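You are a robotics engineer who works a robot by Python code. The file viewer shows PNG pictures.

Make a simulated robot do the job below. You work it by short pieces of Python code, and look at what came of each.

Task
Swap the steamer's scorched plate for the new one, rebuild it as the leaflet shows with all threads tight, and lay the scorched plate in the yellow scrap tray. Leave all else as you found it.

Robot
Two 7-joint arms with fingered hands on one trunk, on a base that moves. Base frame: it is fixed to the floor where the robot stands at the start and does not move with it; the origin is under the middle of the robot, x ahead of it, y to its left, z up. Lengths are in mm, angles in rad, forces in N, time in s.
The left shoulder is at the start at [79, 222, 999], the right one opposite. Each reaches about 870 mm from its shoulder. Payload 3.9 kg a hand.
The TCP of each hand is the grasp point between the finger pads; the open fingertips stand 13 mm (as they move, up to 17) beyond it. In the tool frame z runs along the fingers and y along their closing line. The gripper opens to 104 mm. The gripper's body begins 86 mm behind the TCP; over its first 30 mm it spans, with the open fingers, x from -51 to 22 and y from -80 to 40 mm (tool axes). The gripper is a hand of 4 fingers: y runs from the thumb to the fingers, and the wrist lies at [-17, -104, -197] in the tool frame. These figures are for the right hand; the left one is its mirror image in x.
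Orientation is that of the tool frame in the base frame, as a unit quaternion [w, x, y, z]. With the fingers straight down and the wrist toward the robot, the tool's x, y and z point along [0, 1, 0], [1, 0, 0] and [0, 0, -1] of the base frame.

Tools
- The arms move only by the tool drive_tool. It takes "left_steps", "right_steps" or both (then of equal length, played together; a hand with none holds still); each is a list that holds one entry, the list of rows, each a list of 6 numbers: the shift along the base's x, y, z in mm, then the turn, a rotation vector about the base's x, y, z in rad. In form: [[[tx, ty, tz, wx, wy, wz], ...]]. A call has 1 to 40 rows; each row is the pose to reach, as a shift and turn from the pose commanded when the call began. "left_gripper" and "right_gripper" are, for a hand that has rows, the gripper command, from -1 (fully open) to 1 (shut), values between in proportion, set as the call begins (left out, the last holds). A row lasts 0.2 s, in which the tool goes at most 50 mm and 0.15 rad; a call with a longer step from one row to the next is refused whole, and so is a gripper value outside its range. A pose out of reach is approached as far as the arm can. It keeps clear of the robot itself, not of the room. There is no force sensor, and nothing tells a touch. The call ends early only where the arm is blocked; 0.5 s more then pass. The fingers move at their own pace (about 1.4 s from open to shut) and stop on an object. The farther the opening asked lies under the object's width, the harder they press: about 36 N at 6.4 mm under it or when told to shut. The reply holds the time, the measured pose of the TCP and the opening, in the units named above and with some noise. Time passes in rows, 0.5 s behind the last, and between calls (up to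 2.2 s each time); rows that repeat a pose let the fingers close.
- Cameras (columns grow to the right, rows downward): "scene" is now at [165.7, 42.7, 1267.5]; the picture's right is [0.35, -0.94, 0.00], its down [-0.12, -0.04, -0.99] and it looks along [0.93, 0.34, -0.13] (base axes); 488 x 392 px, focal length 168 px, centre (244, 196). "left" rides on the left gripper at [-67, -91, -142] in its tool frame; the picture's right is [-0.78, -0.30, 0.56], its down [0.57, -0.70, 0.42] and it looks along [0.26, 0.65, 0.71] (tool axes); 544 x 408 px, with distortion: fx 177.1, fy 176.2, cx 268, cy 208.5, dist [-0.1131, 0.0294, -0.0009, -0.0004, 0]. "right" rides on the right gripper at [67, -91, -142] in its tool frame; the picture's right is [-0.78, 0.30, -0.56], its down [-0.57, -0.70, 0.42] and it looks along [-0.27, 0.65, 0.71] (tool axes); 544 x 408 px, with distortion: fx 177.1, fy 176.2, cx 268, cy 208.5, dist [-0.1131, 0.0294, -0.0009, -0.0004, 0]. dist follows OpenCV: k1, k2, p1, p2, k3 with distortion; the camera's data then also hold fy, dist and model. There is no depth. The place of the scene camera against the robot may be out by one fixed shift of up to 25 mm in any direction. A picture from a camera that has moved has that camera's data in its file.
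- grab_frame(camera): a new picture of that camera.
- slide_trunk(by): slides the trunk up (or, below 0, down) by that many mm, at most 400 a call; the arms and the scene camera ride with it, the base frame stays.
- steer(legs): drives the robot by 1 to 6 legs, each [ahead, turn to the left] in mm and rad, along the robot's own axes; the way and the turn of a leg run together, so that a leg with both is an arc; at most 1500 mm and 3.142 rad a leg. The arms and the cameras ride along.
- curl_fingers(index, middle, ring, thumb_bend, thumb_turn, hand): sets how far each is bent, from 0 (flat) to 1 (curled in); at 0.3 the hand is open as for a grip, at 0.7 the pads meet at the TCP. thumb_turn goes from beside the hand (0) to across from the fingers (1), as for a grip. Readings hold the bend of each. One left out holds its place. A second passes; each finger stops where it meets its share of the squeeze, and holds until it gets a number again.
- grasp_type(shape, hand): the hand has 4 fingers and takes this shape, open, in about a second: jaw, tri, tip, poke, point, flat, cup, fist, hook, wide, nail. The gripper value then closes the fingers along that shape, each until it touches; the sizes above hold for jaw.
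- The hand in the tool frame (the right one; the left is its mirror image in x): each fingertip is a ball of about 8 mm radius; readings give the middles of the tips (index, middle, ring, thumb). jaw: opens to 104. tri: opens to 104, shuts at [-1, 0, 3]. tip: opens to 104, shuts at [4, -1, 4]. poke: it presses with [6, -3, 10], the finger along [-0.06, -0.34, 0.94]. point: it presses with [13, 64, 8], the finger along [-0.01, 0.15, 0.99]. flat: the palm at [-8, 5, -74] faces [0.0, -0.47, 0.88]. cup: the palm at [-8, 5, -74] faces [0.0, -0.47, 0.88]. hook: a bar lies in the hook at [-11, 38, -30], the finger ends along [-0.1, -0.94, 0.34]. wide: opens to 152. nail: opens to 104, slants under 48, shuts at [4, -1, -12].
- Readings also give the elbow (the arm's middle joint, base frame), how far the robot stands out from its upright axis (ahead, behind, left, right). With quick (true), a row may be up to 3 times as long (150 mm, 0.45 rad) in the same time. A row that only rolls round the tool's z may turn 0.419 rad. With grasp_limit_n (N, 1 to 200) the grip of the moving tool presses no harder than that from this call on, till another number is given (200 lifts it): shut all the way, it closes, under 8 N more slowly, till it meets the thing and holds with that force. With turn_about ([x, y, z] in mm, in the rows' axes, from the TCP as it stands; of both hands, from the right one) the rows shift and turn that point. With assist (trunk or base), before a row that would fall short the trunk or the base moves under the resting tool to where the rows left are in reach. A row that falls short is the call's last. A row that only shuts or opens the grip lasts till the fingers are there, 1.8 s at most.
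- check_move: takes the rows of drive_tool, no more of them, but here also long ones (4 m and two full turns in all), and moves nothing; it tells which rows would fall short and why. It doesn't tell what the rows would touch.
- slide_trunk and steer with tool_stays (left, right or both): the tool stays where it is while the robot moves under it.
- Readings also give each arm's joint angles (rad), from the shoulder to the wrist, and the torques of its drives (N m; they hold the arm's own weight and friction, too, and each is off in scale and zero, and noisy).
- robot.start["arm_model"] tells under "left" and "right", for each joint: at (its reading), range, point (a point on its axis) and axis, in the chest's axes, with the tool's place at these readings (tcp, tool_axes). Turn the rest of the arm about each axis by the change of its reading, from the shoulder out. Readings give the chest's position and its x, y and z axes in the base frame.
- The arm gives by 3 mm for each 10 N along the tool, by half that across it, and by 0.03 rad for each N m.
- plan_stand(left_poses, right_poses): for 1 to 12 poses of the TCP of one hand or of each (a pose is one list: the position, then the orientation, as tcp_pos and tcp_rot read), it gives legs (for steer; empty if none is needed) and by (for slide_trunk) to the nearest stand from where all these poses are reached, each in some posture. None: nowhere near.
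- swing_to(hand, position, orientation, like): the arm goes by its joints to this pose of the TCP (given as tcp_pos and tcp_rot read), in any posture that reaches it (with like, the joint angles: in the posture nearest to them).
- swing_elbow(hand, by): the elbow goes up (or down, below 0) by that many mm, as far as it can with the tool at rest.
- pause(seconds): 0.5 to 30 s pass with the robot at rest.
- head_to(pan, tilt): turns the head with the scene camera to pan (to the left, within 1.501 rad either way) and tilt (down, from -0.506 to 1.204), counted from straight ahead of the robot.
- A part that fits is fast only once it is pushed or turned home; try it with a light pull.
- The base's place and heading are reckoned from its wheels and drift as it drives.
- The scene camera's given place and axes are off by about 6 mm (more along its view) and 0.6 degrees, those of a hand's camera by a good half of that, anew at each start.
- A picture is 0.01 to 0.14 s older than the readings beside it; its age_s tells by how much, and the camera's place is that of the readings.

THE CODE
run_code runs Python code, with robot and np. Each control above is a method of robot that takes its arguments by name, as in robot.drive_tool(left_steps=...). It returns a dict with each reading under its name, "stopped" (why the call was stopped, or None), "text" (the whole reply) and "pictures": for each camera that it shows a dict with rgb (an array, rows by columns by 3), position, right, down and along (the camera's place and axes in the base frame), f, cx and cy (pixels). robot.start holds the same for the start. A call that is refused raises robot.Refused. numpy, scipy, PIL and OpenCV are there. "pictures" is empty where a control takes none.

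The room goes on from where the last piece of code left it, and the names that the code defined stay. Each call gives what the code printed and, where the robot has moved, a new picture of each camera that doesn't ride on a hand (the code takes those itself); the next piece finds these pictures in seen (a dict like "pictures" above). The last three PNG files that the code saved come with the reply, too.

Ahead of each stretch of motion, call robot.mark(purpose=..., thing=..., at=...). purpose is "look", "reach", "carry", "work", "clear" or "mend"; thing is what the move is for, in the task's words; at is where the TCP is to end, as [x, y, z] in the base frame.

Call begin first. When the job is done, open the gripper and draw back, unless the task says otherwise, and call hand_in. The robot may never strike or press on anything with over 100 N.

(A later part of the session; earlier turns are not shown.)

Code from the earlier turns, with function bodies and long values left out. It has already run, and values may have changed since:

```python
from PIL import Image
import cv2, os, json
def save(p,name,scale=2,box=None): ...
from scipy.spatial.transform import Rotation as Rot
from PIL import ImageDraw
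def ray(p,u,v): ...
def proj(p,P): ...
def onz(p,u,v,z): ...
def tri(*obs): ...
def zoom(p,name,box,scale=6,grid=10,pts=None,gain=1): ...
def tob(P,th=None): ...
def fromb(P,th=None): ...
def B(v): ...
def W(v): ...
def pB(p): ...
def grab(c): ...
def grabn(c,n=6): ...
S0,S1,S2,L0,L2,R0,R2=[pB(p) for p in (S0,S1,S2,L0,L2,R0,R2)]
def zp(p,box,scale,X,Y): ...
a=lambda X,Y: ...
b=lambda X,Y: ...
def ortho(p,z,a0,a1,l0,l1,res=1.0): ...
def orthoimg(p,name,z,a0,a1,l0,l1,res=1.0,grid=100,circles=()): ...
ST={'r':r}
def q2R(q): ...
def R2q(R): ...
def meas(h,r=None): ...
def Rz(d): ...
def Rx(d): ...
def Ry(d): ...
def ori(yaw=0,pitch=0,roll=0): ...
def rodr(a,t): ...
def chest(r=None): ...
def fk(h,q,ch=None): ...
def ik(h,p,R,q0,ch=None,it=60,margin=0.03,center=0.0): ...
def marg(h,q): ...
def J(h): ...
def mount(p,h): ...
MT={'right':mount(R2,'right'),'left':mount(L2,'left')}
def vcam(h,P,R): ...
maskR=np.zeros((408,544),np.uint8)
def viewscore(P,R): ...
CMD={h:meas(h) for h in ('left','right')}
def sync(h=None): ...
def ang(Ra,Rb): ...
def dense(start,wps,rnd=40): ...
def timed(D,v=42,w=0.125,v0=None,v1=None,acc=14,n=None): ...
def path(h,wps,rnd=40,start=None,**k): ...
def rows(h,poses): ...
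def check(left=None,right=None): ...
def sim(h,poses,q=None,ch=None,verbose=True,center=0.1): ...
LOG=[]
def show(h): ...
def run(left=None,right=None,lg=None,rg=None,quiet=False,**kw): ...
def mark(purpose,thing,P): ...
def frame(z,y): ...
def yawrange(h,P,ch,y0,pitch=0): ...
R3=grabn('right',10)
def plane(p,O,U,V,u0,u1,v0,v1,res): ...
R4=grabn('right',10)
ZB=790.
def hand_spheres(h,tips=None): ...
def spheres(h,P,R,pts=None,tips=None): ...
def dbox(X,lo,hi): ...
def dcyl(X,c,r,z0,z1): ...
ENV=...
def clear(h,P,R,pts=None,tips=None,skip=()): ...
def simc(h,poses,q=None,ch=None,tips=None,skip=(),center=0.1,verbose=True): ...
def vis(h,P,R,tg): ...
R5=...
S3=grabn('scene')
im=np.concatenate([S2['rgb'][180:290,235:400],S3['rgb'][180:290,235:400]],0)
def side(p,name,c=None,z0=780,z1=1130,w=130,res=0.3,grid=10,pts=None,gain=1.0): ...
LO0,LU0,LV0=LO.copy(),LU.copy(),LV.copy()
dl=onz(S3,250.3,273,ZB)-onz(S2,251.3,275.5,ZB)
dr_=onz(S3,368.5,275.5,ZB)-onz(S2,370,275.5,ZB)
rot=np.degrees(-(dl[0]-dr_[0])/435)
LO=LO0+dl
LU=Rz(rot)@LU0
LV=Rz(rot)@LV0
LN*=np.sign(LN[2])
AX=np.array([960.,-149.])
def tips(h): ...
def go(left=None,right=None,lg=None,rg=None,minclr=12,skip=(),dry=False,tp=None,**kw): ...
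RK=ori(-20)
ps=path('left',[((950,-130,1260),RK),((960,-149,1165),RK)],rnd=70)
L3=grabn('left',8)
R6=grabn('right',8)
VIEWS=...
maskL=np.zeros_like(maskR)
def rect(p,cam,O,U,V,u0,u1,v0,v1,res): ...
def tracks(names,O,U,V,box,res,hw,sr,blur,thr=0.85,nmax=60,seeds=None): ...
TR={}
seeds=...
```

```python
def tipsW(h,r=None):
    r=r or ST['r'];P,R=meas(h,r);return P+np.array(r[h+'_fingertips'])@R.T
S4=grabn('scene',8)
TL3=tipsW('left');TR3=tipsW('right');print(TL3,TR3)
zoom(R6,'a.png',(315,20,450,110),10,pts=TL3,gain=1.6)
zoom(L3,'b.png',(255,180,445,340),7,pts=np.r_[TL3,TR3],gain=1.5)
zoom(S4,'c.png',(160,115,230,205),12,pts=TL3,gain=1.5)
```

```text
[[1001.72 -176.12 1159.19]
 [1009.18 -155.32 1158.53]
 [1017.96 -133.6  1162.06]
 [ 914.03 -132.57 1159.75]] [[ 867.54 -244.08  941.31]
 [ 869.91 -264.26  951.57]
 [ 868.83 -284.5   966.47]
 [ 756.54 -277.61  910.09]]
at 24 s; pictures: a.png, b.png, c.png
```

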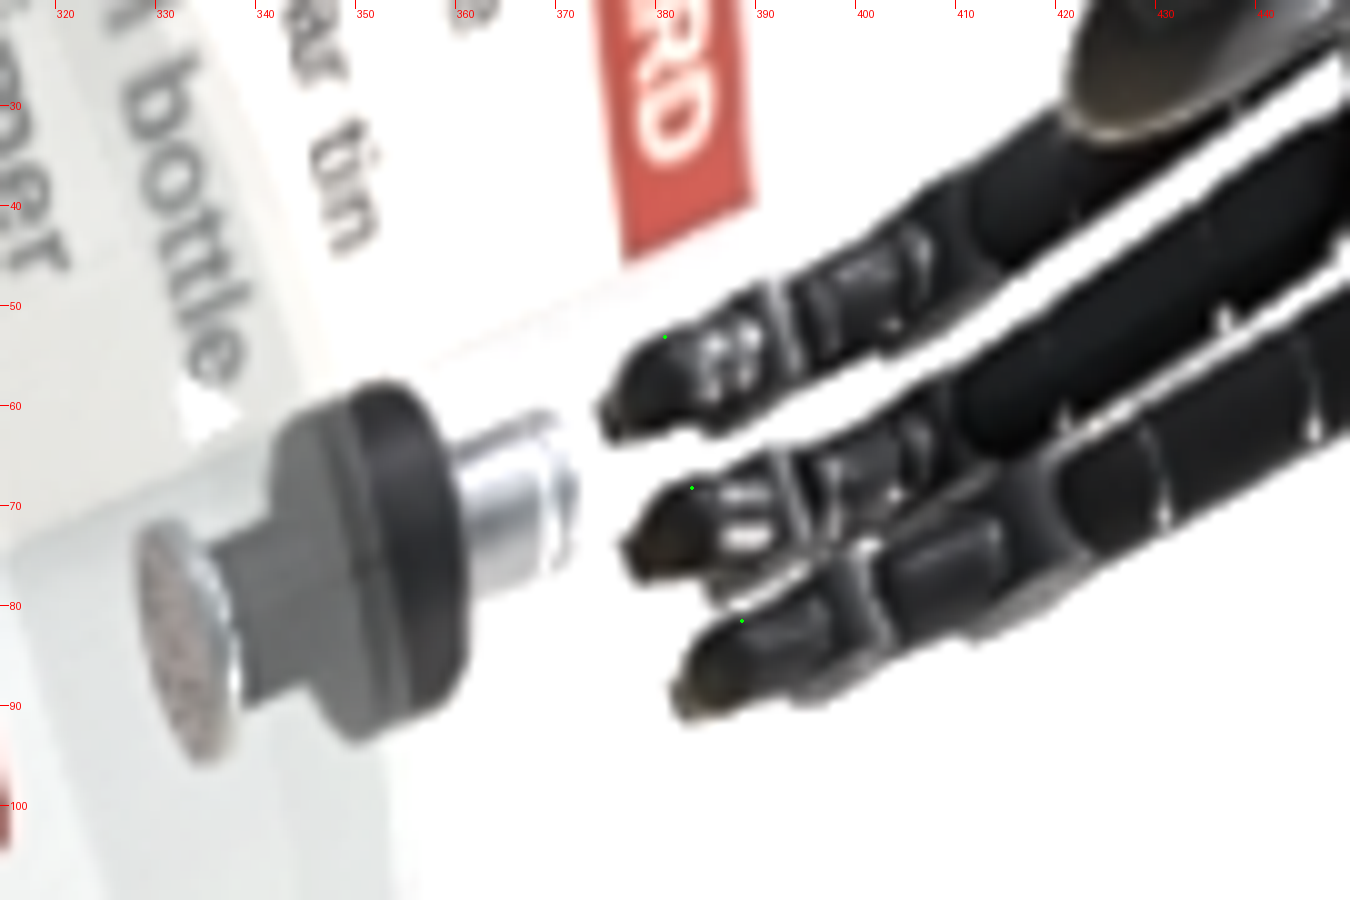

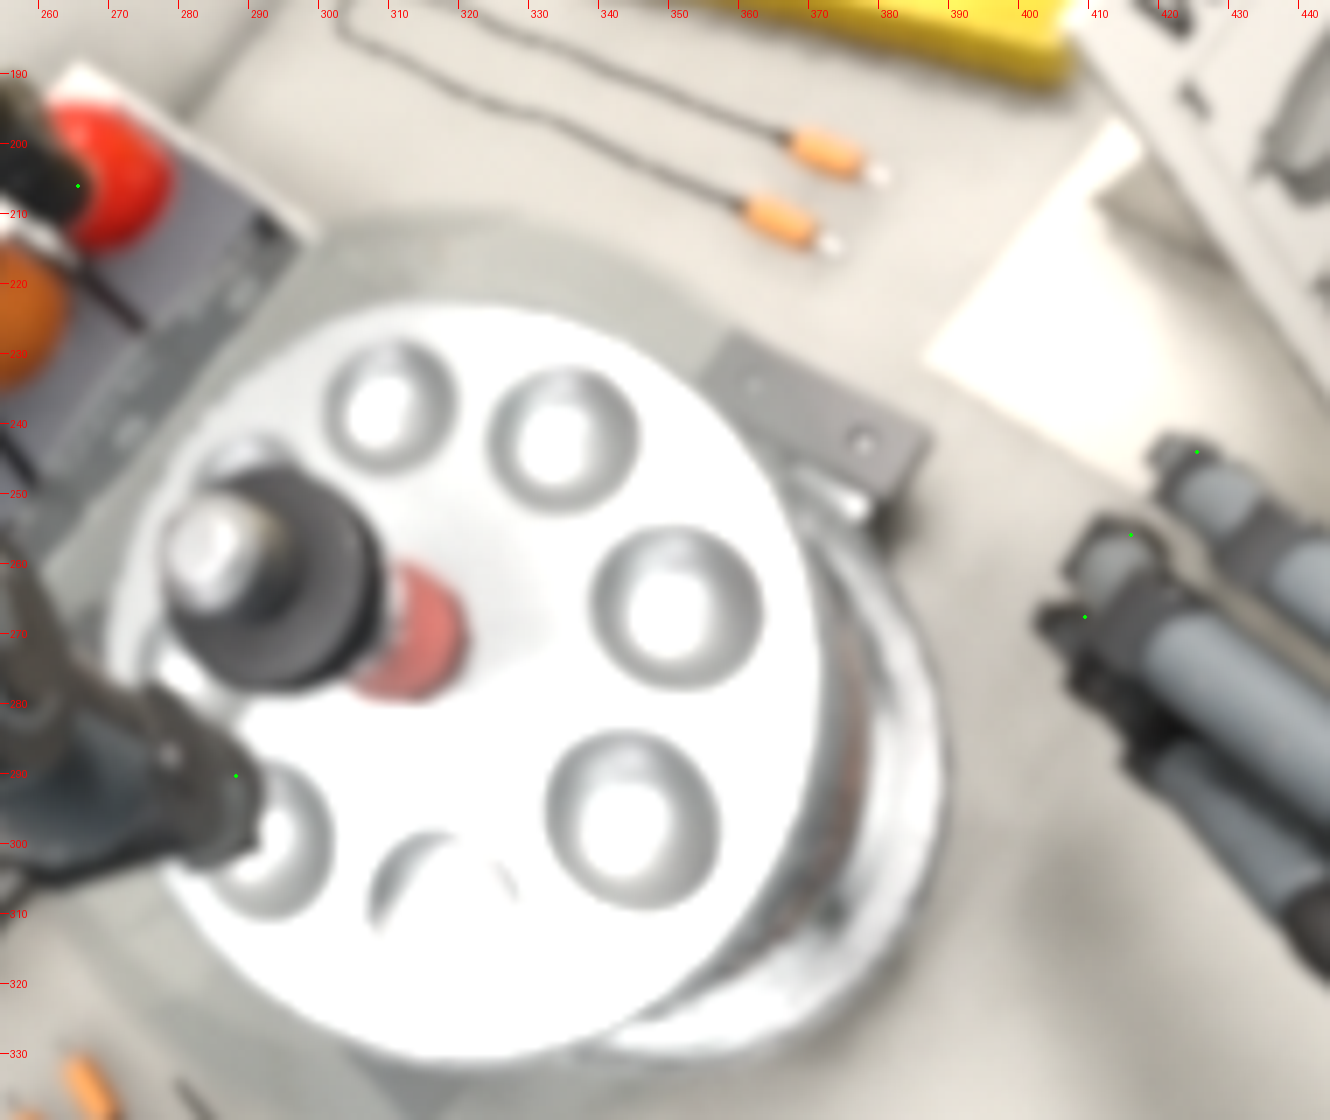

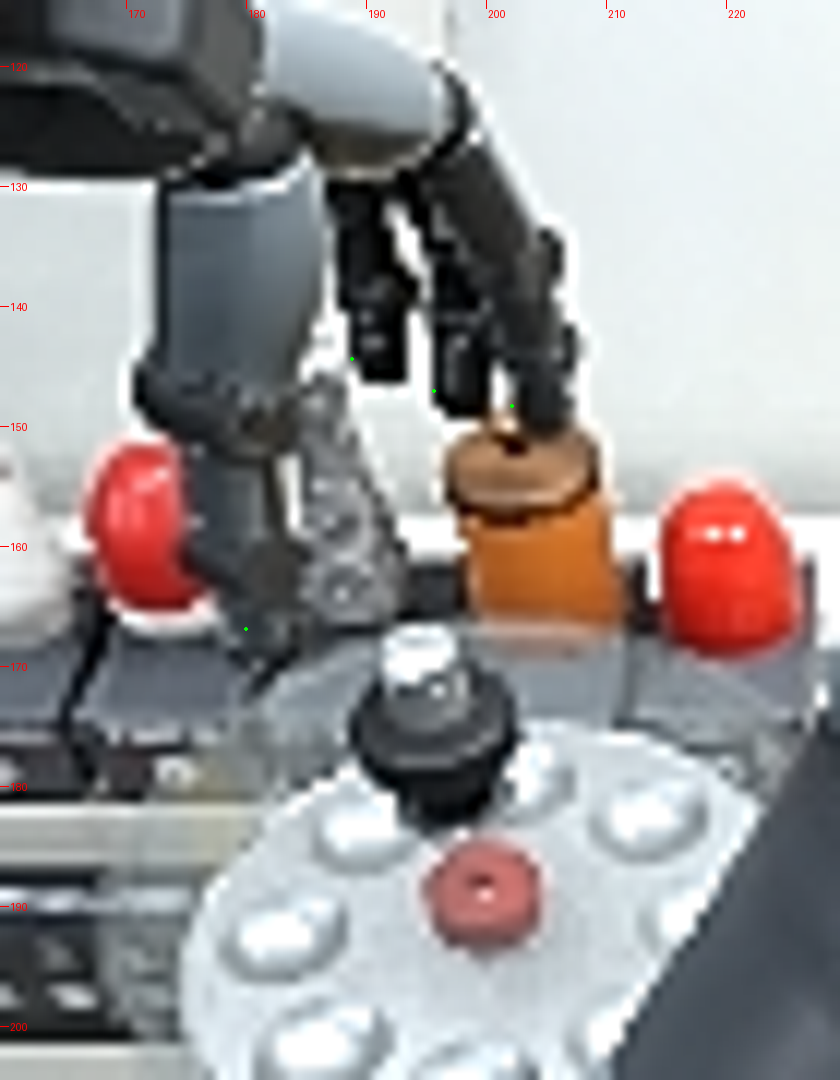

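```python
VIEWS['S4']=(S4,'scene');VIEWS['R6']=(R6,'right')
def px(box,s,X,Y):return np.array([box[0]+X/s-.5,box[1]+Y/s-.5])
a=lambda X,Y:px((160,155),10,X,Y); b=lambda X,Y:px((50,150),8,X,Y); c=lambda X,Y:px((350,135),8,X,Y)
d=lambda X,Y:px((255,180),7,X,Y); e=lambda X,Y:px((315,20),10,X,Y); f=lambda X,Y:px((160,115),12,X,Y)
cupS=[(395,516),(525,468),(585,371),(540,288),None,(305,295),(238,388),(270,479)]
cupR=[(421,570),(600,595),(738,521),(770,402),(692,301),None,(380,325),(325,452)]
cupL=[(659,545),(728,418),(648,302),None,(335,319),(271,429),(326,543),(482,596)]
cups=[]
cand=[d(*x) for x in [(390,406),(563,440),(676,607),(632,820)]]
for s_,r_,l_ in zip(cupS,cupR,cupL):
    t={}
    if s_:t['S2']=a(*s_)
    if r_:t['R2']=b(*r_)
    if l_:t['L2']=c(*l_)
    X=tri(*[(VIEWS[n][0],*t[n]) for n in t])[0];u=proj(L3,X)[0]
    for cc in cand:
        if np.linalg.norm(cc-u)<9:t['L3']=cc
    cups.append(t)
TR['cups']=cups
TR['misc']=[{'S2':a(794,596),'R2':b(908,720),'L3':d(753,385)},{'S2':a(794,683),'R2':b(860,797),'L3':d(862,440)},
 {'S2':a(352,152),'R2':b(540,252),'L2':c(500,210),'L3':d(212,545),'R6':e(548,487)},
 {'S2':a(362,212),'R2':b(547,299),'L2':c(500,279),'L3':d(276,581),'R6':e(366,562)}]
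KNOWN=[('R6',TL3[2],e(660,385),1),('R6',TL3[1],e(683,530),1),('R6',TL3[0],e(735,670),1),('S4',TL3[2],f(385,355),.7),('S4',TL3[1],f(462,390),.7),('S4',TL3[0],f(545,405),.7),('S4',TL3[3],f(268,630),.7),
 ('L3',TR3[2],d(1185,462),1.5),('L3',TR3[1],d(1115,545),1.5),('L3',TR3[0],d(1068,625),1.5),('L3',TL3[0],d(50,190),2),('L3',TL3[3],d(222,810),2)]
CAL={k:np.zeros(6) for k in ('scene','left','right')};CAL['shift']=np.zeros(3)
def corr(p,cam,cal=None,dv=None):
    cal=cal or CAL;p=p.get('raw',p);x=cal[cam];C=np.array([p['right'],p['down'],p['along']]).T
    u,_,vt=np.linalg.svd(C);C=u@vt
    pos=p['position']+C@x[3:]+(cal['shift'] if cam=='scene' else 0);C=C@Rot.from_rotvec(x[:3]).as_matrix()
    if dv is not None: pos=pos+dv[3:];C=Rot.from_rotvec(dv[:3]).as_matrix()@C
    q=dict(p);q.update(position=pos,right=C[:,0],down=C[:,1],along=C[:,2],raw=p,cam=cam);return q
from scipy.sparse import lil_matrix
def BA(verbose=True):
    T=[(k,t) for k,v in TR.items() for t in v];names=list(VIEWS)
    X0=np.array([tri(*[(corr(*VIEWS[n]),*t[n]) for n in t])[0] for k,t in T])
    obs={n:([i for i,(k,t) in enumerate(T) if n in t]) for n in names}
    uv={n:np.array([T[i][1][n] for i in obs[n]]).reshape(-1,2) for n in names}
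    sg={n:np.array([1.0 if T[i][0].startswith('leaf') or T[i][0]=='card' else 0.5 for i in obs[n]]) for n in names}
    nv=len(names);o=21+6*nv
    pr=np.r_[[.007]*3,4,4,6,[.005]*3,[2.5]*3,[.005]*3,[2.5]*3,[12]*3,([.0012]*3+[.4]*3)*nv]
    def unpack(x):return {'scene':x[:6],'left':x[6:12],'right':x[12:18],'shift':x[18:21]}
    def fun(x):
        cal=unpack(x);X=x[o:].reshape(-1,3);r=[x[:o]/pr];ps={}
        for j,n in enumerate(names):
            ps[n]=corr(*VIEWS[n],cal,x[21+6*j:27+6*j])
            if obs[n]: r.append(((proj(ps[n],X[obs[n]])-uv[n])/sg[n][:,None]).ravel())
        for n,P,u,s in KNOWN:r.append((proj(ps[n],P)[0]-u)/s)
        return np.concatenate(r)
    x0=np.r_[CAL['scene'],CAL['left'],CAL['right'],CAL['shift'],np.zeros(6*nv),X0.ravel()]
    m=len(fun(x0));Sp=lil_matrix((m,len(x0)),dtype=int);Sp[:,:o]=1;k=o
    for n in names:
        for i in obs[n]:Sp[k:k+2,o+3*i:o+3*i+3]=1;k+=2
    from scipy.optimize._numdiff import approx_derivative,group_columns
    gr=group_columns(Sp);x=x0
    for it in range(8):
        r=fun(x);w=np.ones(m);w[o:]=1/np.sqrt(1+(r[o:]/1.5)**2)
        Jm=approx_derivative(fun,x,method='2-point',abs_step=1e-5,sparsity=(Sp,gr)).toarray()*w[:,None]
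        H=Jm.T@Jm+1e-6*np.eye(len(x));x=x-np.linalg.solve(H,Jm.T@(r*w))
    r=fun(x);sd=np.sqrt(np.diag(np.linalg.inv(H)))
    CAL.update(unpack(x));X=x[o:].reshape(-1,3)
    if verbose:
        for k_,i in (('scene',0),('left',6),('right',12)):print(k_,np.degrees(CAL[k_][:3]),CAL[k_][3:],'sd',np.degrees(sd[i:i+3]),sd[i+3:i+6])
        print('shift',CAL['shift'],'rms',np.sqrt(np.mean(r[o:]**2)),'median',np.median(np.abs(r[o:])));print('known',r[-2*len(KNOWN):].round(1))
        print({n:np.r_[np.degrees(x[21+6*j:24+6*j]),x[24+6*j:27+6*j]].round(2).tolist() for j,n in enumerate(names)})
    return {k:X[[i for i,(kk,t) in enumerate(T) if kk==k]] for k in TR}
X=BA()
print(X['cups'],X['cups'].mean(0));print(X['misc']);print(X['bench']);print(X['card'][:,0].round())
```

```text
scene [-0.02 -0.19 -0.26] [-0.76 -0.37  2.15] sd [0.14 0.14 0.11] [3.8  3.8  5.37]
left [-0.02  0.29 -0.21] [ 2.64 -0.29  2.5 ] sd [0.12 0.1  0.1 ] [0.94 0.87 0.92]
right [0.06 0.18 0.05] [-0.25 -3.52 -2.58] sd [0.1 0.1 0.1] [0.94 0.84 0.69]
shift [ 8.17  6.85 -4.28] rms 0.2683402168976678 median 0.05708389013341275
known [-1.  -0.6 -0.6 -0.3 -0.8 -1.1 -0.7  0.3  0.1  0.  -0.4  0.   0.4  0.4 -0.  -0.2  0.3 -0.2  0.4  0.1  0.3 -0.1 -1.1 -1.4]
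{'S2': [-0.01, -0.01, -0.01, 0.03, -0.04, 0.04], 'S3': [0.0, -0.01, 0.01, 0.02, 0.02, -0.0], 'L2': [0.01, 0.03, 0.03, -0.1, 0.13, -0.09], 'L3': [-0.04, -0.01, -0.03, 0.06, -0.2, 0.01], 'R2': [-0.03, -0.05, -0.0, 0.18, -0.1, 0.11], 'R3': [0.04, 0.04, -0.06, -0.29, -0.11, -0.3], 'R4': [0.01, -0.02, 0.03, 0.19, 0.26, 0.23], 'R5': [0.02, 0.0, 0.01, -0.03, 0.04, 0.0], 'S4': [0.0, 0.01, 0.01, -0.04, 0.03, -0.04], 'R6': [-0.01, 0.02, 0.03, 0.05, 0.14, -0.09]}
[[ 900.54 -149.32 1019.38]
 [ 920.66 -188.7  1018.77]
 [ 962.53 -202.85 1019.39]
 [1002.78 -183.2  1019.2 ]
 [1017.43 -141.39 1018.34]
 [ 996.24 -100.62 1020.8 ]
 [ 954.15  -87.05 1019.23]
 [ 914.7  -107.02 1019.29]] [ 958.63 -145.02 1019.3 ]
[[ 986.84 -268.41  853.3 ]
 [ 949.02 -272.35  849.48]
 [ 959.32 -145.59 1118.69]
 [ 958.56 -144.98 1093.85]]
[[ 1025.71   107.16   800.75]
 [ 1026.16   142.84   798.86]
 [ 1024.44   176.03   801.07]
 [ 1024.28   210.35   801.82]
 [ 1025.16   245.94   800.74]
 [ 1022.43   276.14   806.38]
 [ 1025.66  -342.55   798.69]
 [ 1024.4   -378.59   802.66]
 [ 1028.4  -1048.89   796.26]
 [ 1275.43  -343.98   806.02]
 [ 1269.47  -749.16   797.83]
 [ 1233.05  -820.23   820.03]
 [ 1197.63  -998.33   811.1 ]
 [  758.95    92.25   800.65]
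 [  759.02   161.16   800.48]
 [  758.84   232.46   799.33]
 [  758.93   302.41   798.95]]
[1328. 1328. 1328. 1327. 1328. 1328. 1327. 1327. 1328. 1326. 1330. 1328. 1327. 1329. 1328. 1329. 1329. 1328. 1328. 1328. 1327. 1329. 1331. 1329. 1329. 1330.
 1329. 1328. 1329. 1327. 1329. 1328. 1329. 1329. 1329. 1326. 1330.]
at 24 s; pictures: none, as the robot has not moved
```

```python
AX=np.array([958.6,-145.0]);ZB=797.
def grab(c): return corr(pB(robot.grab_frame(camera=c)['pictures'][c]),c)
def grabn(c,n=6):
    ps=[pB(robot.grab_frame(camera=c)['pictures'][c]) for i in range(n)]
    p=dict(ps[-1]);p['rgb']=np.mean([q['rgb'].astype(float) for q in ps],0)
    for k in ('position','right','down','along'): p[k]=np.mean([q[k] for q in ps],0)
    return corr(p,c)
for n_ in VIEWS: globals()[n_]=corr(*VIEWS[n_])
def circ(c,r,z,n=48): 
    t=np.linspace(0,2*np.pi,n,endpoint=False);return np.c_[c[0]+r*np.cos(t),c[1]+r*np.sin(t),np.full(n,z)]
P=np.concatenate([circ(AX,86,z,24) for z in (1019.3,997.3,975.3,953.3,921.3,889.3,857.3)]+[circ(AX,20,1100,12),circ(AX,20,1088,12),circ(AX,106,ZB,36),circ(AX,106,845,36)])
side(R6,'a.png',z0=700,z1=1170,res=0.33,gain=1.3,pts=P)
lf=X['leaf3'];c0=lf.mean(0);u,s,vt=np.linalg.svd(lf-c0);print(c0,vt[2],s)
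print(onz(S3,250.3,273,ZB),onz(S3,368.5,275.5,ZB),tri((S3,250.5,194),(L3,406.5,181.5)),tri((S3,250.3,273),(R5,182,326)))
orthoimg(L3,'b.png',ZB,700,1350,-1100,400,1.2);
```

```text
[ 819.46 -544.03  905.09] [-0.86  0.02  0.5 ] [517.91 336.33   1.37]
[ 767.75 -315.93  797.  ] [ 762.45 -741.04  797.  ] (array([ 916.5, -314.2, 1065.3]), [4.3, 4.3]) (array([ 766.4, -315.4,  805. ]), [1.1, 1.1])
at 24 s; pictures: a.png, b.png
```

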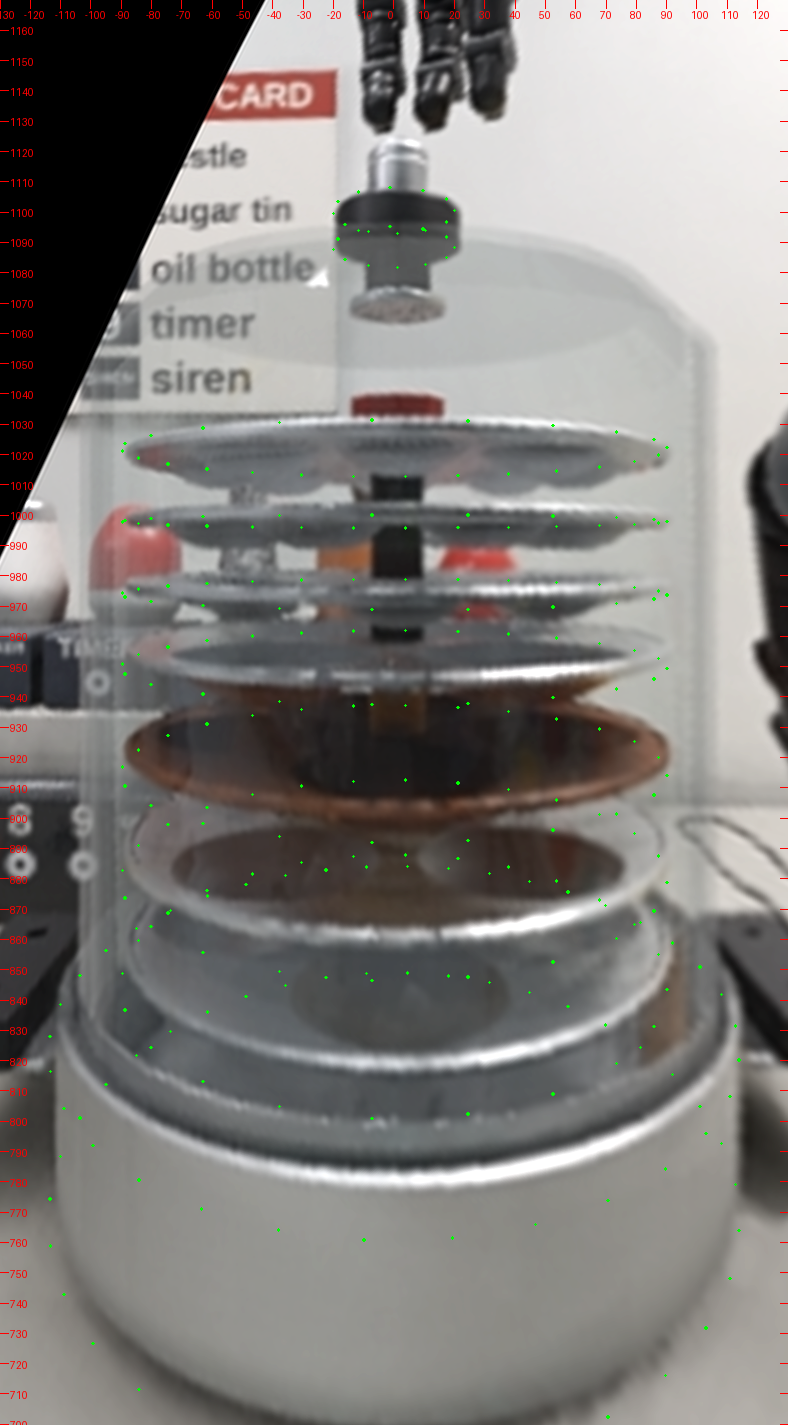

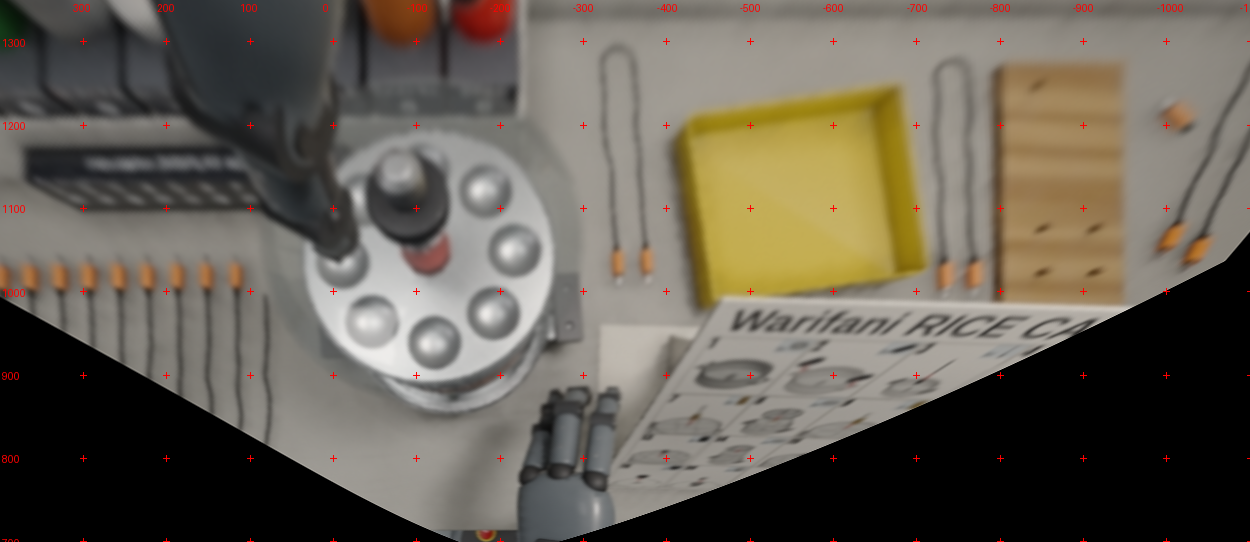

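```python
ZB=799.
LO=np.array([766,-316,801.]);LU=np.array([0.5,0.0,0.866]);LV=np.array([-0.018,-1.,0]);LV/=np.linalg.norm(LV);LU=LU-LV*(LU@LV);LU/=np.linalg.norm(LU);LN=np.cross(LU,LV);LN*=np.sign(LN[2])
ENV['leaflet']=lambda X:dbox((X-LO)@np.array([LU,LV,LN]).T,(0,-2,-4),(310,432,0))
ENV['leafback']=lambda X:np.maximum(dbox(X,(765,-690,ZB),(962,-385,1040)),np.maximum((X-LO)@LN,(X-np.array([962,0,ZB]))@np.array([0.97,0,0.24])))
def resync(h):
    "take the free-air offset out: the commanded pose is what is measured now"
    sync(h)
resync('left')
ps=path('left',[((958.6,-145,1140),RK),((958.2,-144.8,1095),RK)],v=25,v1=5)
mark('reach','steamer lid knob',ps[-1][0])
go(left=ps,skip=('dome',))
print(tipsW('left'))
R7=grabn('right',4);side(R7,'a.png',z0=1030,z1=1150,w=70,res=0.15,gain=1.3,pts=tipsW('left'))
L4=grabn('left',4);zoom(L4,'b.png',(220,160,360,320),6,pts=np.r_[tipsW('left'),circ(AX,20,1100,16)],gain=1.5)
```

```text
sim left 4 err 0.0 margin 0.22 q [ 0.8   1.29 -0.71  2.29  1.05 -1.23  0.83] elbow [ 643.  172. 1227.] {}
left t 25.7 P [ 955.65 -144.76 1096.8 ] dP [-2.55  0.04  1.8 ] dR [-0.08 -0.41 -0.02] open 80.4 q [ 0.71  1.22 -0.61  2.29  1.02 -1.3   0.79] tq [12.88  6.6  10.34  1.89 -1.64  0.39  0.04]
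[[ 997.   -171.85 1093.53]
 [1004.48 -151.05 1092.95]
 [1013.21 -129.33 1096.59]
 [ 909.31 -128.3  1093.15]]
at 26 s; pictures: scene, a.png, b.png
```

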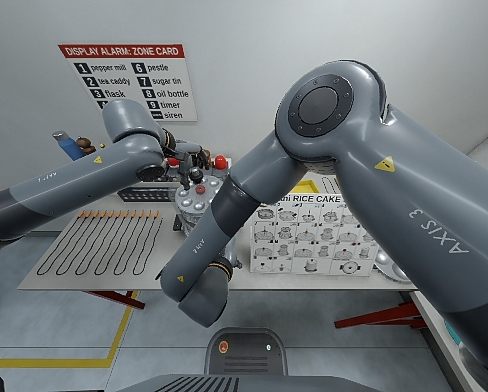

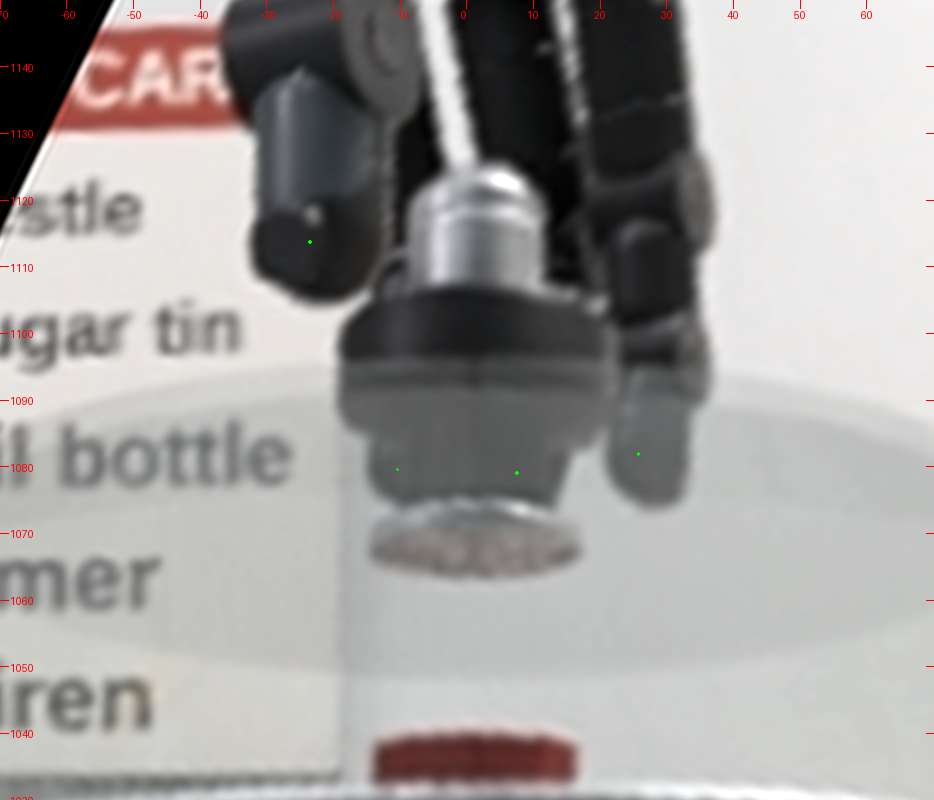

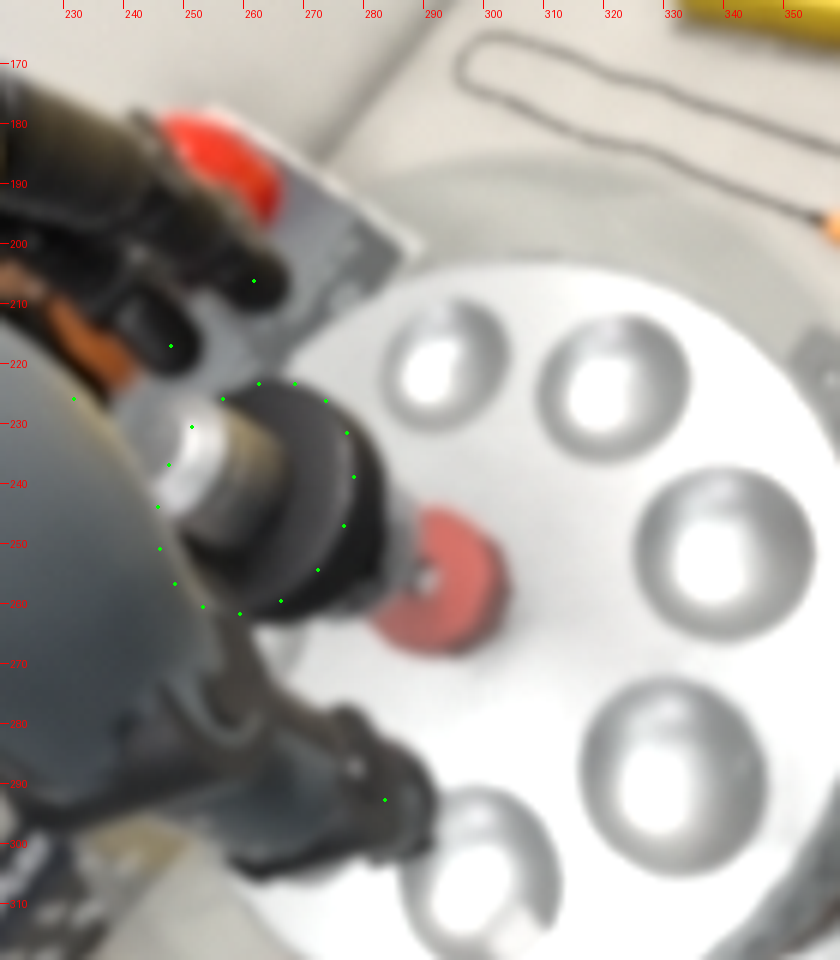

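```python
print(robot.grab_frame(camera='left')['text'])
def tcp_from(p):
    h=p['cam'];p=p['raw'];t,C=MT[h];Cw=np.array([p['right'],p['down'],p['along']]).T;R=Cw@C.T;return p['position']-R@t,R
for i in range(3):
    P,R=tcp_from(grab('left'));print(P,np.degrees(Rot.from_matrix(R@RK.T).as_rotvec()))
def shift(h,d,R=None,**k): return path(h,[(CMD[h][0]+np.array(d,float),CMD[h][1] if R is None else R)],**k)
mark('reach','steamer lid knob',(958.2,-144.8,1094))
run(left=shift('left',(2,0,-2)))
run(lg=1,grasp_limit_n=30)
print(ST['r']['left_fingertips'],ST['r']['left_bend'])
mark('carry','steamer lid',(958.2,-144.8,1114))
run(left=shift('left',(0,0,20),v=8))
R8=grabn('right',4);side(R8,'a.png',z0=700,z1=1170,res=0.45,gain=1.3)
```

```text
taken
[ 955.81 -143.06 1097.73] [ 0.08 -0.32 -0.12]
[ 955.81 -143.06 1097.73] [ 0.08 -0.32 -0.12]
[ 955.81 -143.06 1097.73] [ 0.08 -0.32 -0.12]
left t 26.3 P [ 958.14 -144.36 1094.4 ] dP [-2.06  0.44  1.4 ] dR [-0.02 -0.26 -0.18] open 80.4 q [ 0.72  1.21 -0.62  2.29  1.01 -1.3   0.79] tq [13.39  6.7  10.62  2.03 -1.64  0.28  0.09]
left t 28.6 P [ 958.23 -144.41 1094.2 ] dP [-1.97  0.39  1.2 ] dR [-0.02 -0.26 -0.18] open 34.5 q [ 0.72  1.21 -0.62  2.29  1.01 -1.3   0.79] tq [12.5   7.   10.87  2.01 -1.69  0.3   0.08]
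[[-9.4, 23.9, 4.2], [11.0, 25.1, 3.6], [30.6, 19.5, -0.6], [-0.3, -26.3, 3.1]] [0.58, 0.57, 0.62, 0.56, 1.0]
left t 30.2 P [ 959.14 -146.03 1116.  ] dP [-1.06 -1.23  3.  ] dR [-0.02 -0.26 -0.02] open 28.0 q [ 0.76  1.21 -0.59  2.28  1.06 -1.34  0.78] tq [15.96  6.04 12.45  2.16 -2.37  0.57  0.14]
at 30 s; pictures: scene, a.png
```

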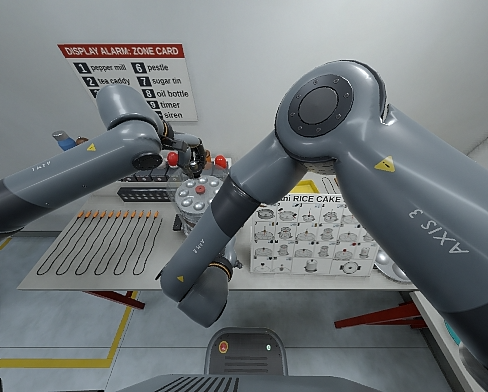

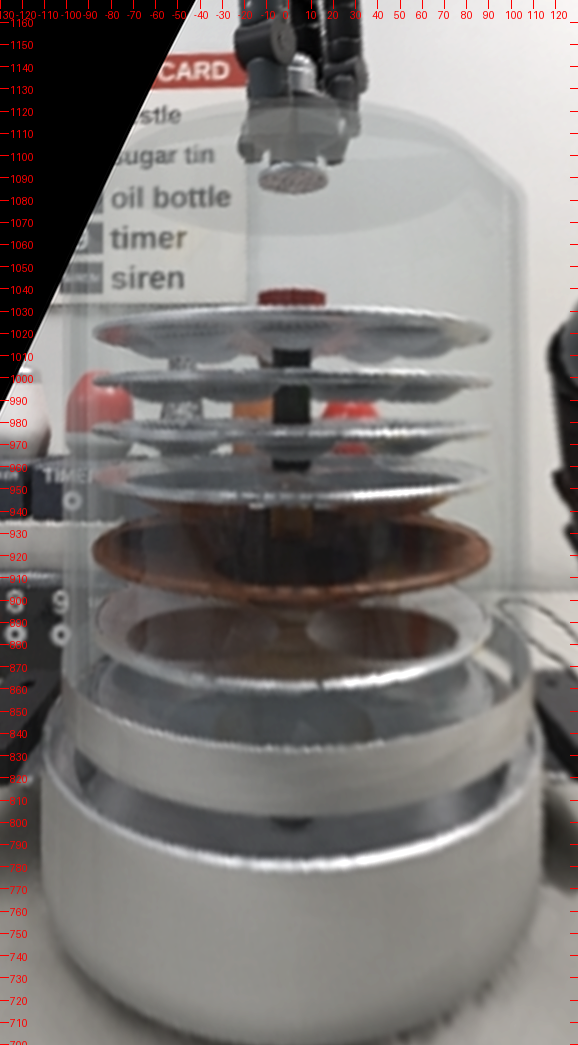

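```python
print(ST['r']['left_fingertips'],ST['r']['left_bend'])
L5=grabn('left',4);R8=grabn('right',4)
MT={'right':mount(R8['raw'],'right'),'left':mount(L5['raw'],'left')};print(MT['left'][0],MT['right'][0])
zoom(L5,'b.png',(200,150,400,340),5,pts=np.r_[tipsW('left'),circ(AX,20,1120,16)],gain=1.3)
side(R8,'a.png',z0=1050,z1=1170,w=70,res=0.15,gain=1.3,pts=tipsW('left'))
```

```text
[[-9.4, 23.9, 4.2], [11.0, 25.1, 3.6], [30.7, 18.1, 0.0], [1.3, -24.1, 3.3]] [0.57, 0.56, 0.62, 0.6, 1.0]
[ -66.78  -90.78 -142.27] [  65.06  -91.05 -143.47]
at 30 s; pictures: b.png, a.png
```

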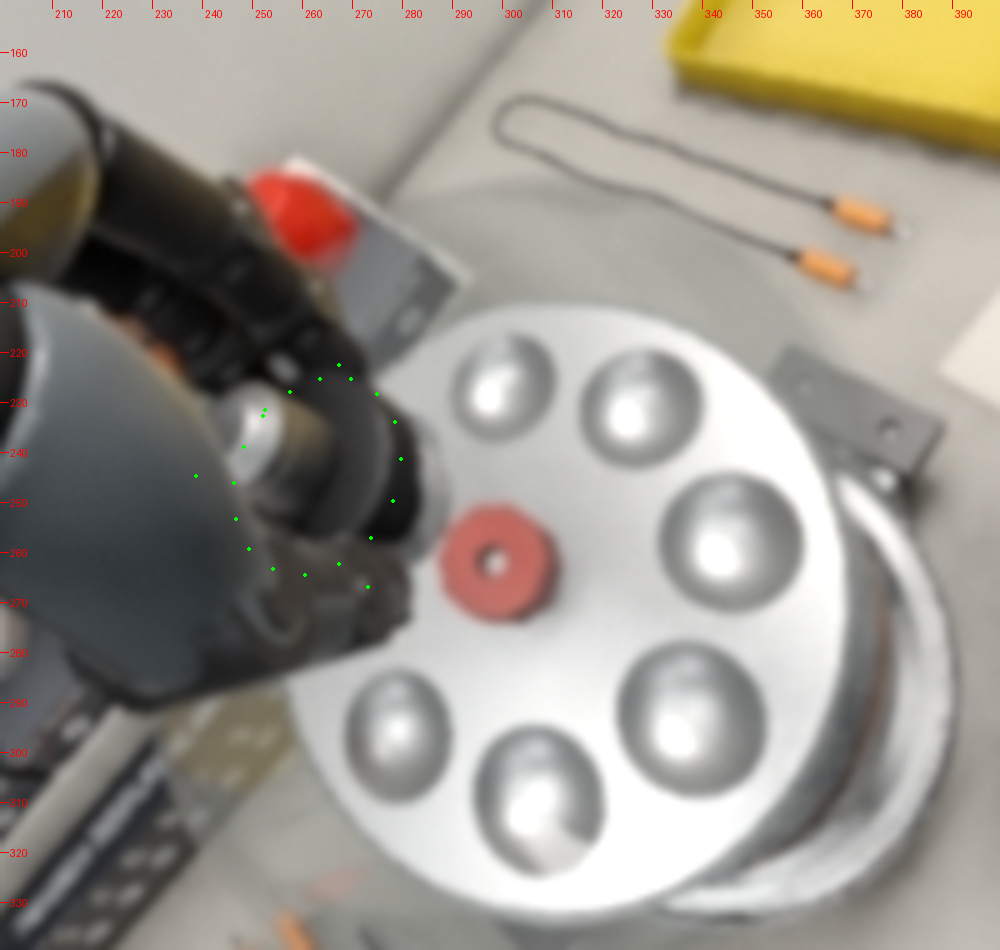

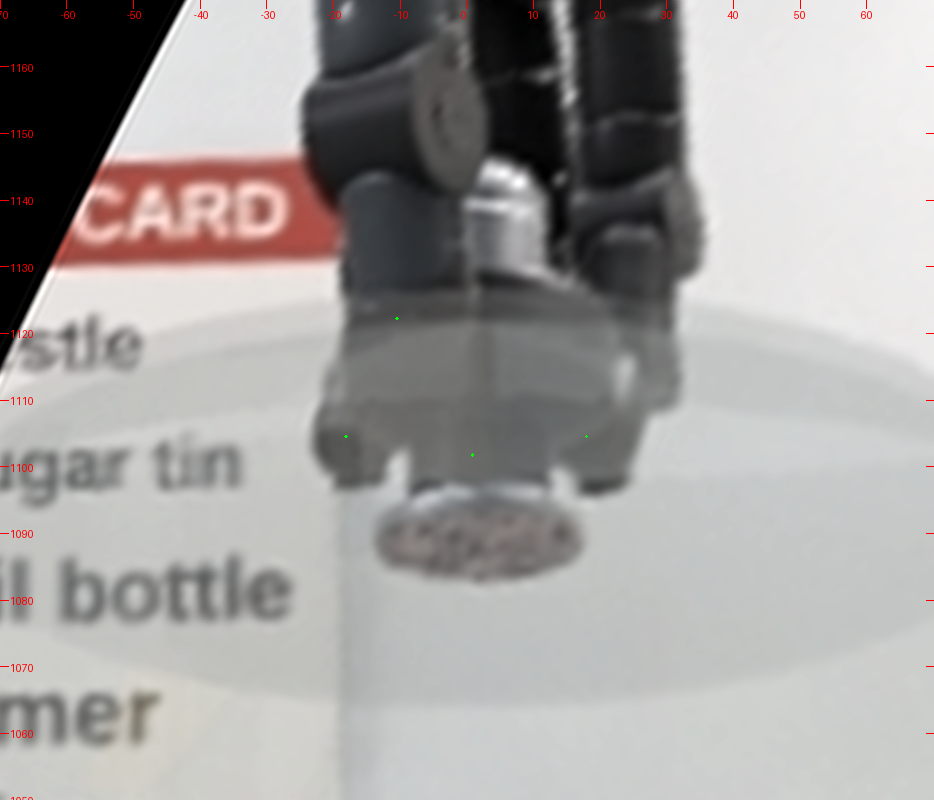

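```python
for r_ in LOG[-6:]: print(meas('right',r_)[0],r_['right_tcp_rot'],r_['chest position'])
print(R5['raw']['position'],R7['raw']['position'],R8['raw']['position'])
P0=CMD['left'][0]
ps=path('left',[((P0[0],P0[1],1325),RK)],v=28)
mark('carry','steamer lid',ps[-1][0])
go(left=ps,skip=('dome',))
print(ST['r']['left_fingertips'])
R9=grabn('right',6);side(R9,'a.png',z0=760,z1=1200,res=0.4,gain=1.2)
L6=grabn('left',4);save(L6,'b.png',2)
```

```text
[ 812.17 -264.99  930.1 ] [0.295, 0.461, 0.837, 0.028] [505.4, -100.0, 1257.3]
[ 811.81 -265.05  930.4 ] [0.295, 0.463, 0.836, 0.03] [505.2, -99.9, 1253.6]
[ 811.81 -265.05  930.4 ] [0.295, 0.463, 0.836, 0.03] [505.2, -99.8, 1253.6]
[ 811.9  -265.09  930.3 ] [0.295, 0.463, 0.836, 0.03] [505.4, -99.8, 1253.6]
[ 811.95 -265.22  930.3 ] [0.295, 0.463, 0.836, 0.03] [505.5, -99.9, 1253.6]
[ 812.3  -264.94  930.1 ] [0.294, 0.462, 0.836, 0.03] [506.4, -99.8, 1253.3]
[ 671.2  -166.01  988.9 ] [ 670.93 -166.11  989.2 ] [ 671.42 -166.01  989.  ]
sim left 9 err 0.0 margin 0.24 q [ 1.53  1.38 -0.81  2.02  1.63 -1.47  0.72] elbow [ 666.  145. 1358.] {}
left t 32.5 P [ 959.5  -147.41 1327.6 ] dP [-0.7  -2.61  2.6 ] dR [ 0.04 -0.11 -0.18] open 27.9 q [ 1.26  1.14 -0.45  2.02  1.43 -1.71  0.72] tq [16.72  6.02 11.42 -0.51 -2.12  0.61  0.13]
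[[-9.4, 23.9, 4.2], [11.0, 25.1, 3.6], [30.7, 18.1, 0.0], [0.9, -24.2, 2.2]]
at 32 s; pictures: scene, a.png, b.png
```

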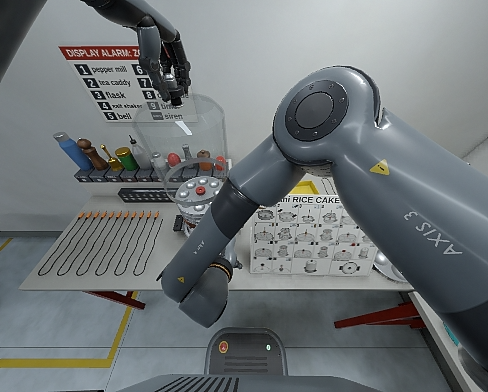

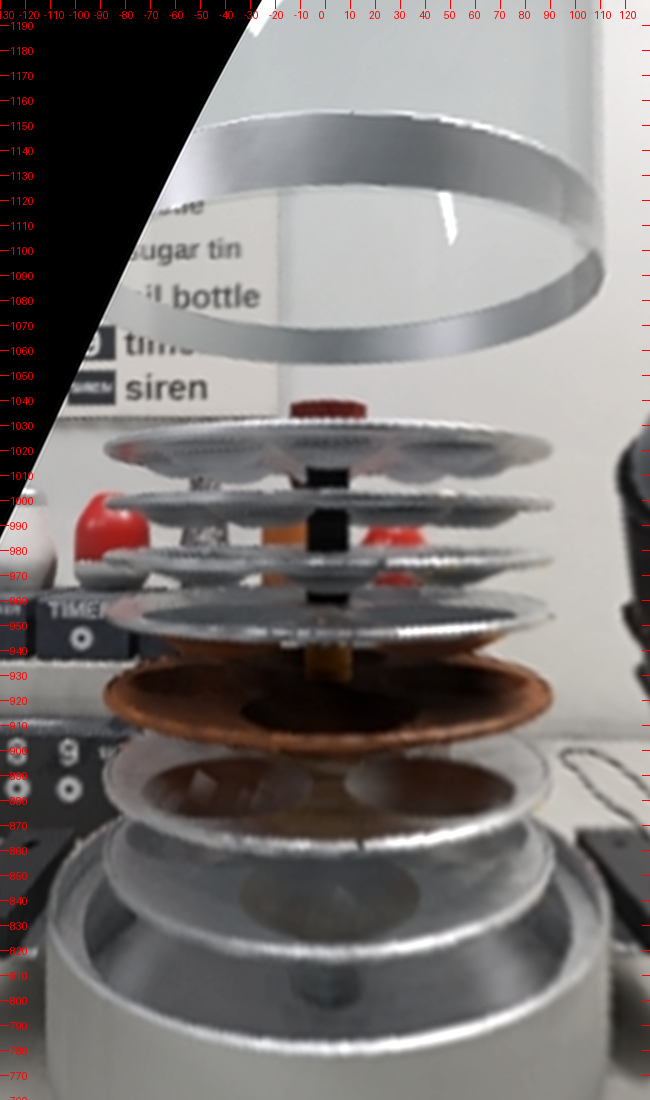

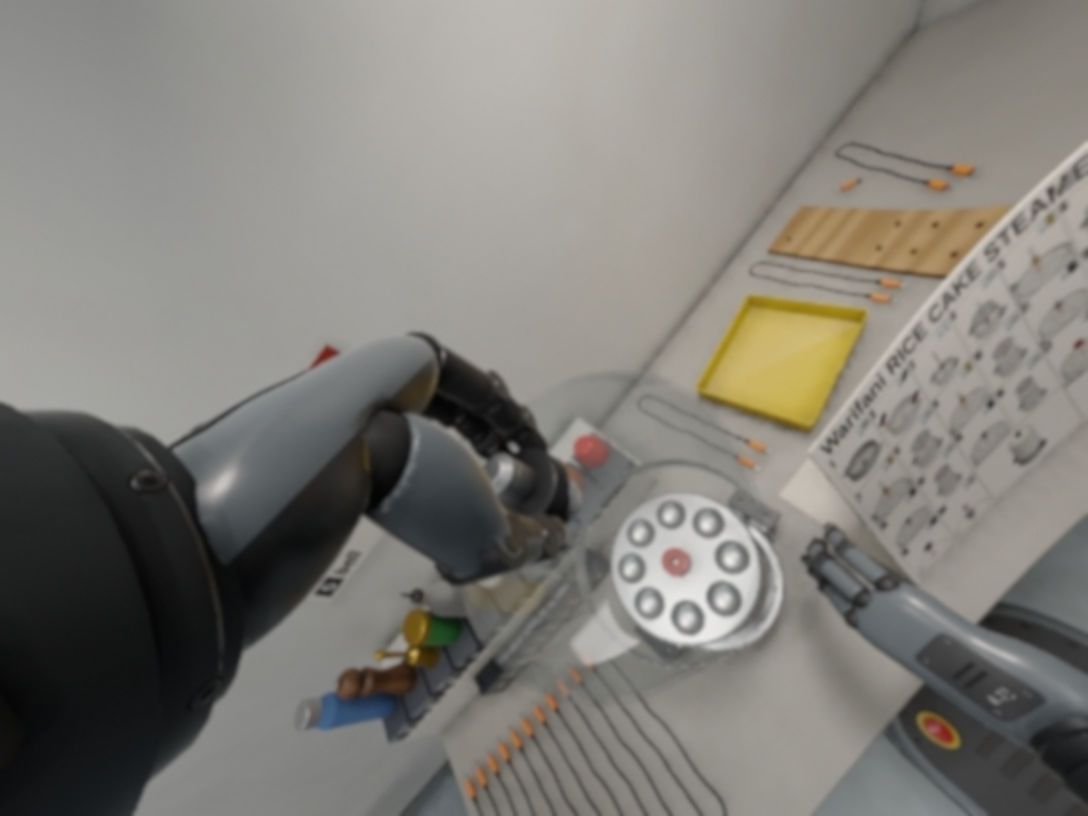

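```python
DOME=np.array([880.,340.])
RK2=ori(5)
ps=path('left',[((930,120,1325),ori(-8)),((*DOME,1200),RK2),((*DOME,1066),RK2)],rnd=110,v=34,w=0.08,acc=8,v0=8,v1=5)
# dome against the stack on the way
print(min(np.linalg.norm(P[:2]-AX)-97-86 if P[2]-249<1045 else 999 for P,R in ps))
mark('carry','steamer lid',(*DOME,1051))
go(left=ps,skip=('dome',))
print(ST['r']['left_fingertips'])
S5=grabn('scene',4);zoom(S5,'a.png',(0,120,200,320),5,pts=circ(DOME,97,1066-249,36))
L7=grabn('left',4);zoom(L7,'b.png',(220,160,440,380),4,pts=circ(DOME,97,1066-249,36))
```

```text
136.46195872865798
sim left 22 err 0.0 margin 0.4 q [ 1.15  2.08 -1.53  1.67  2.08 -0.61 -0.23] elbow [ 479.  189. 1369.] {}
left t 37.3 P [ 880.22  340.13 1067.7 ] dP [0.22 0.13 1.7 ] dR [0.  0.  0.2] open 27.9 q [-0.11  1.09  0.59  1.65  1.16 -1.39 -0.14] tq [ 8.5  17.91 11.67  6.66 -0.94  0.8   0.04]
[[-9.4, 23.9, 4.2], [11.0, 25.1, 3.6], [30.7, 18.1, 0.0], [0.9, -24.2, 2.2]]
at 38 s; pictures: scene, a.png, b.png
```

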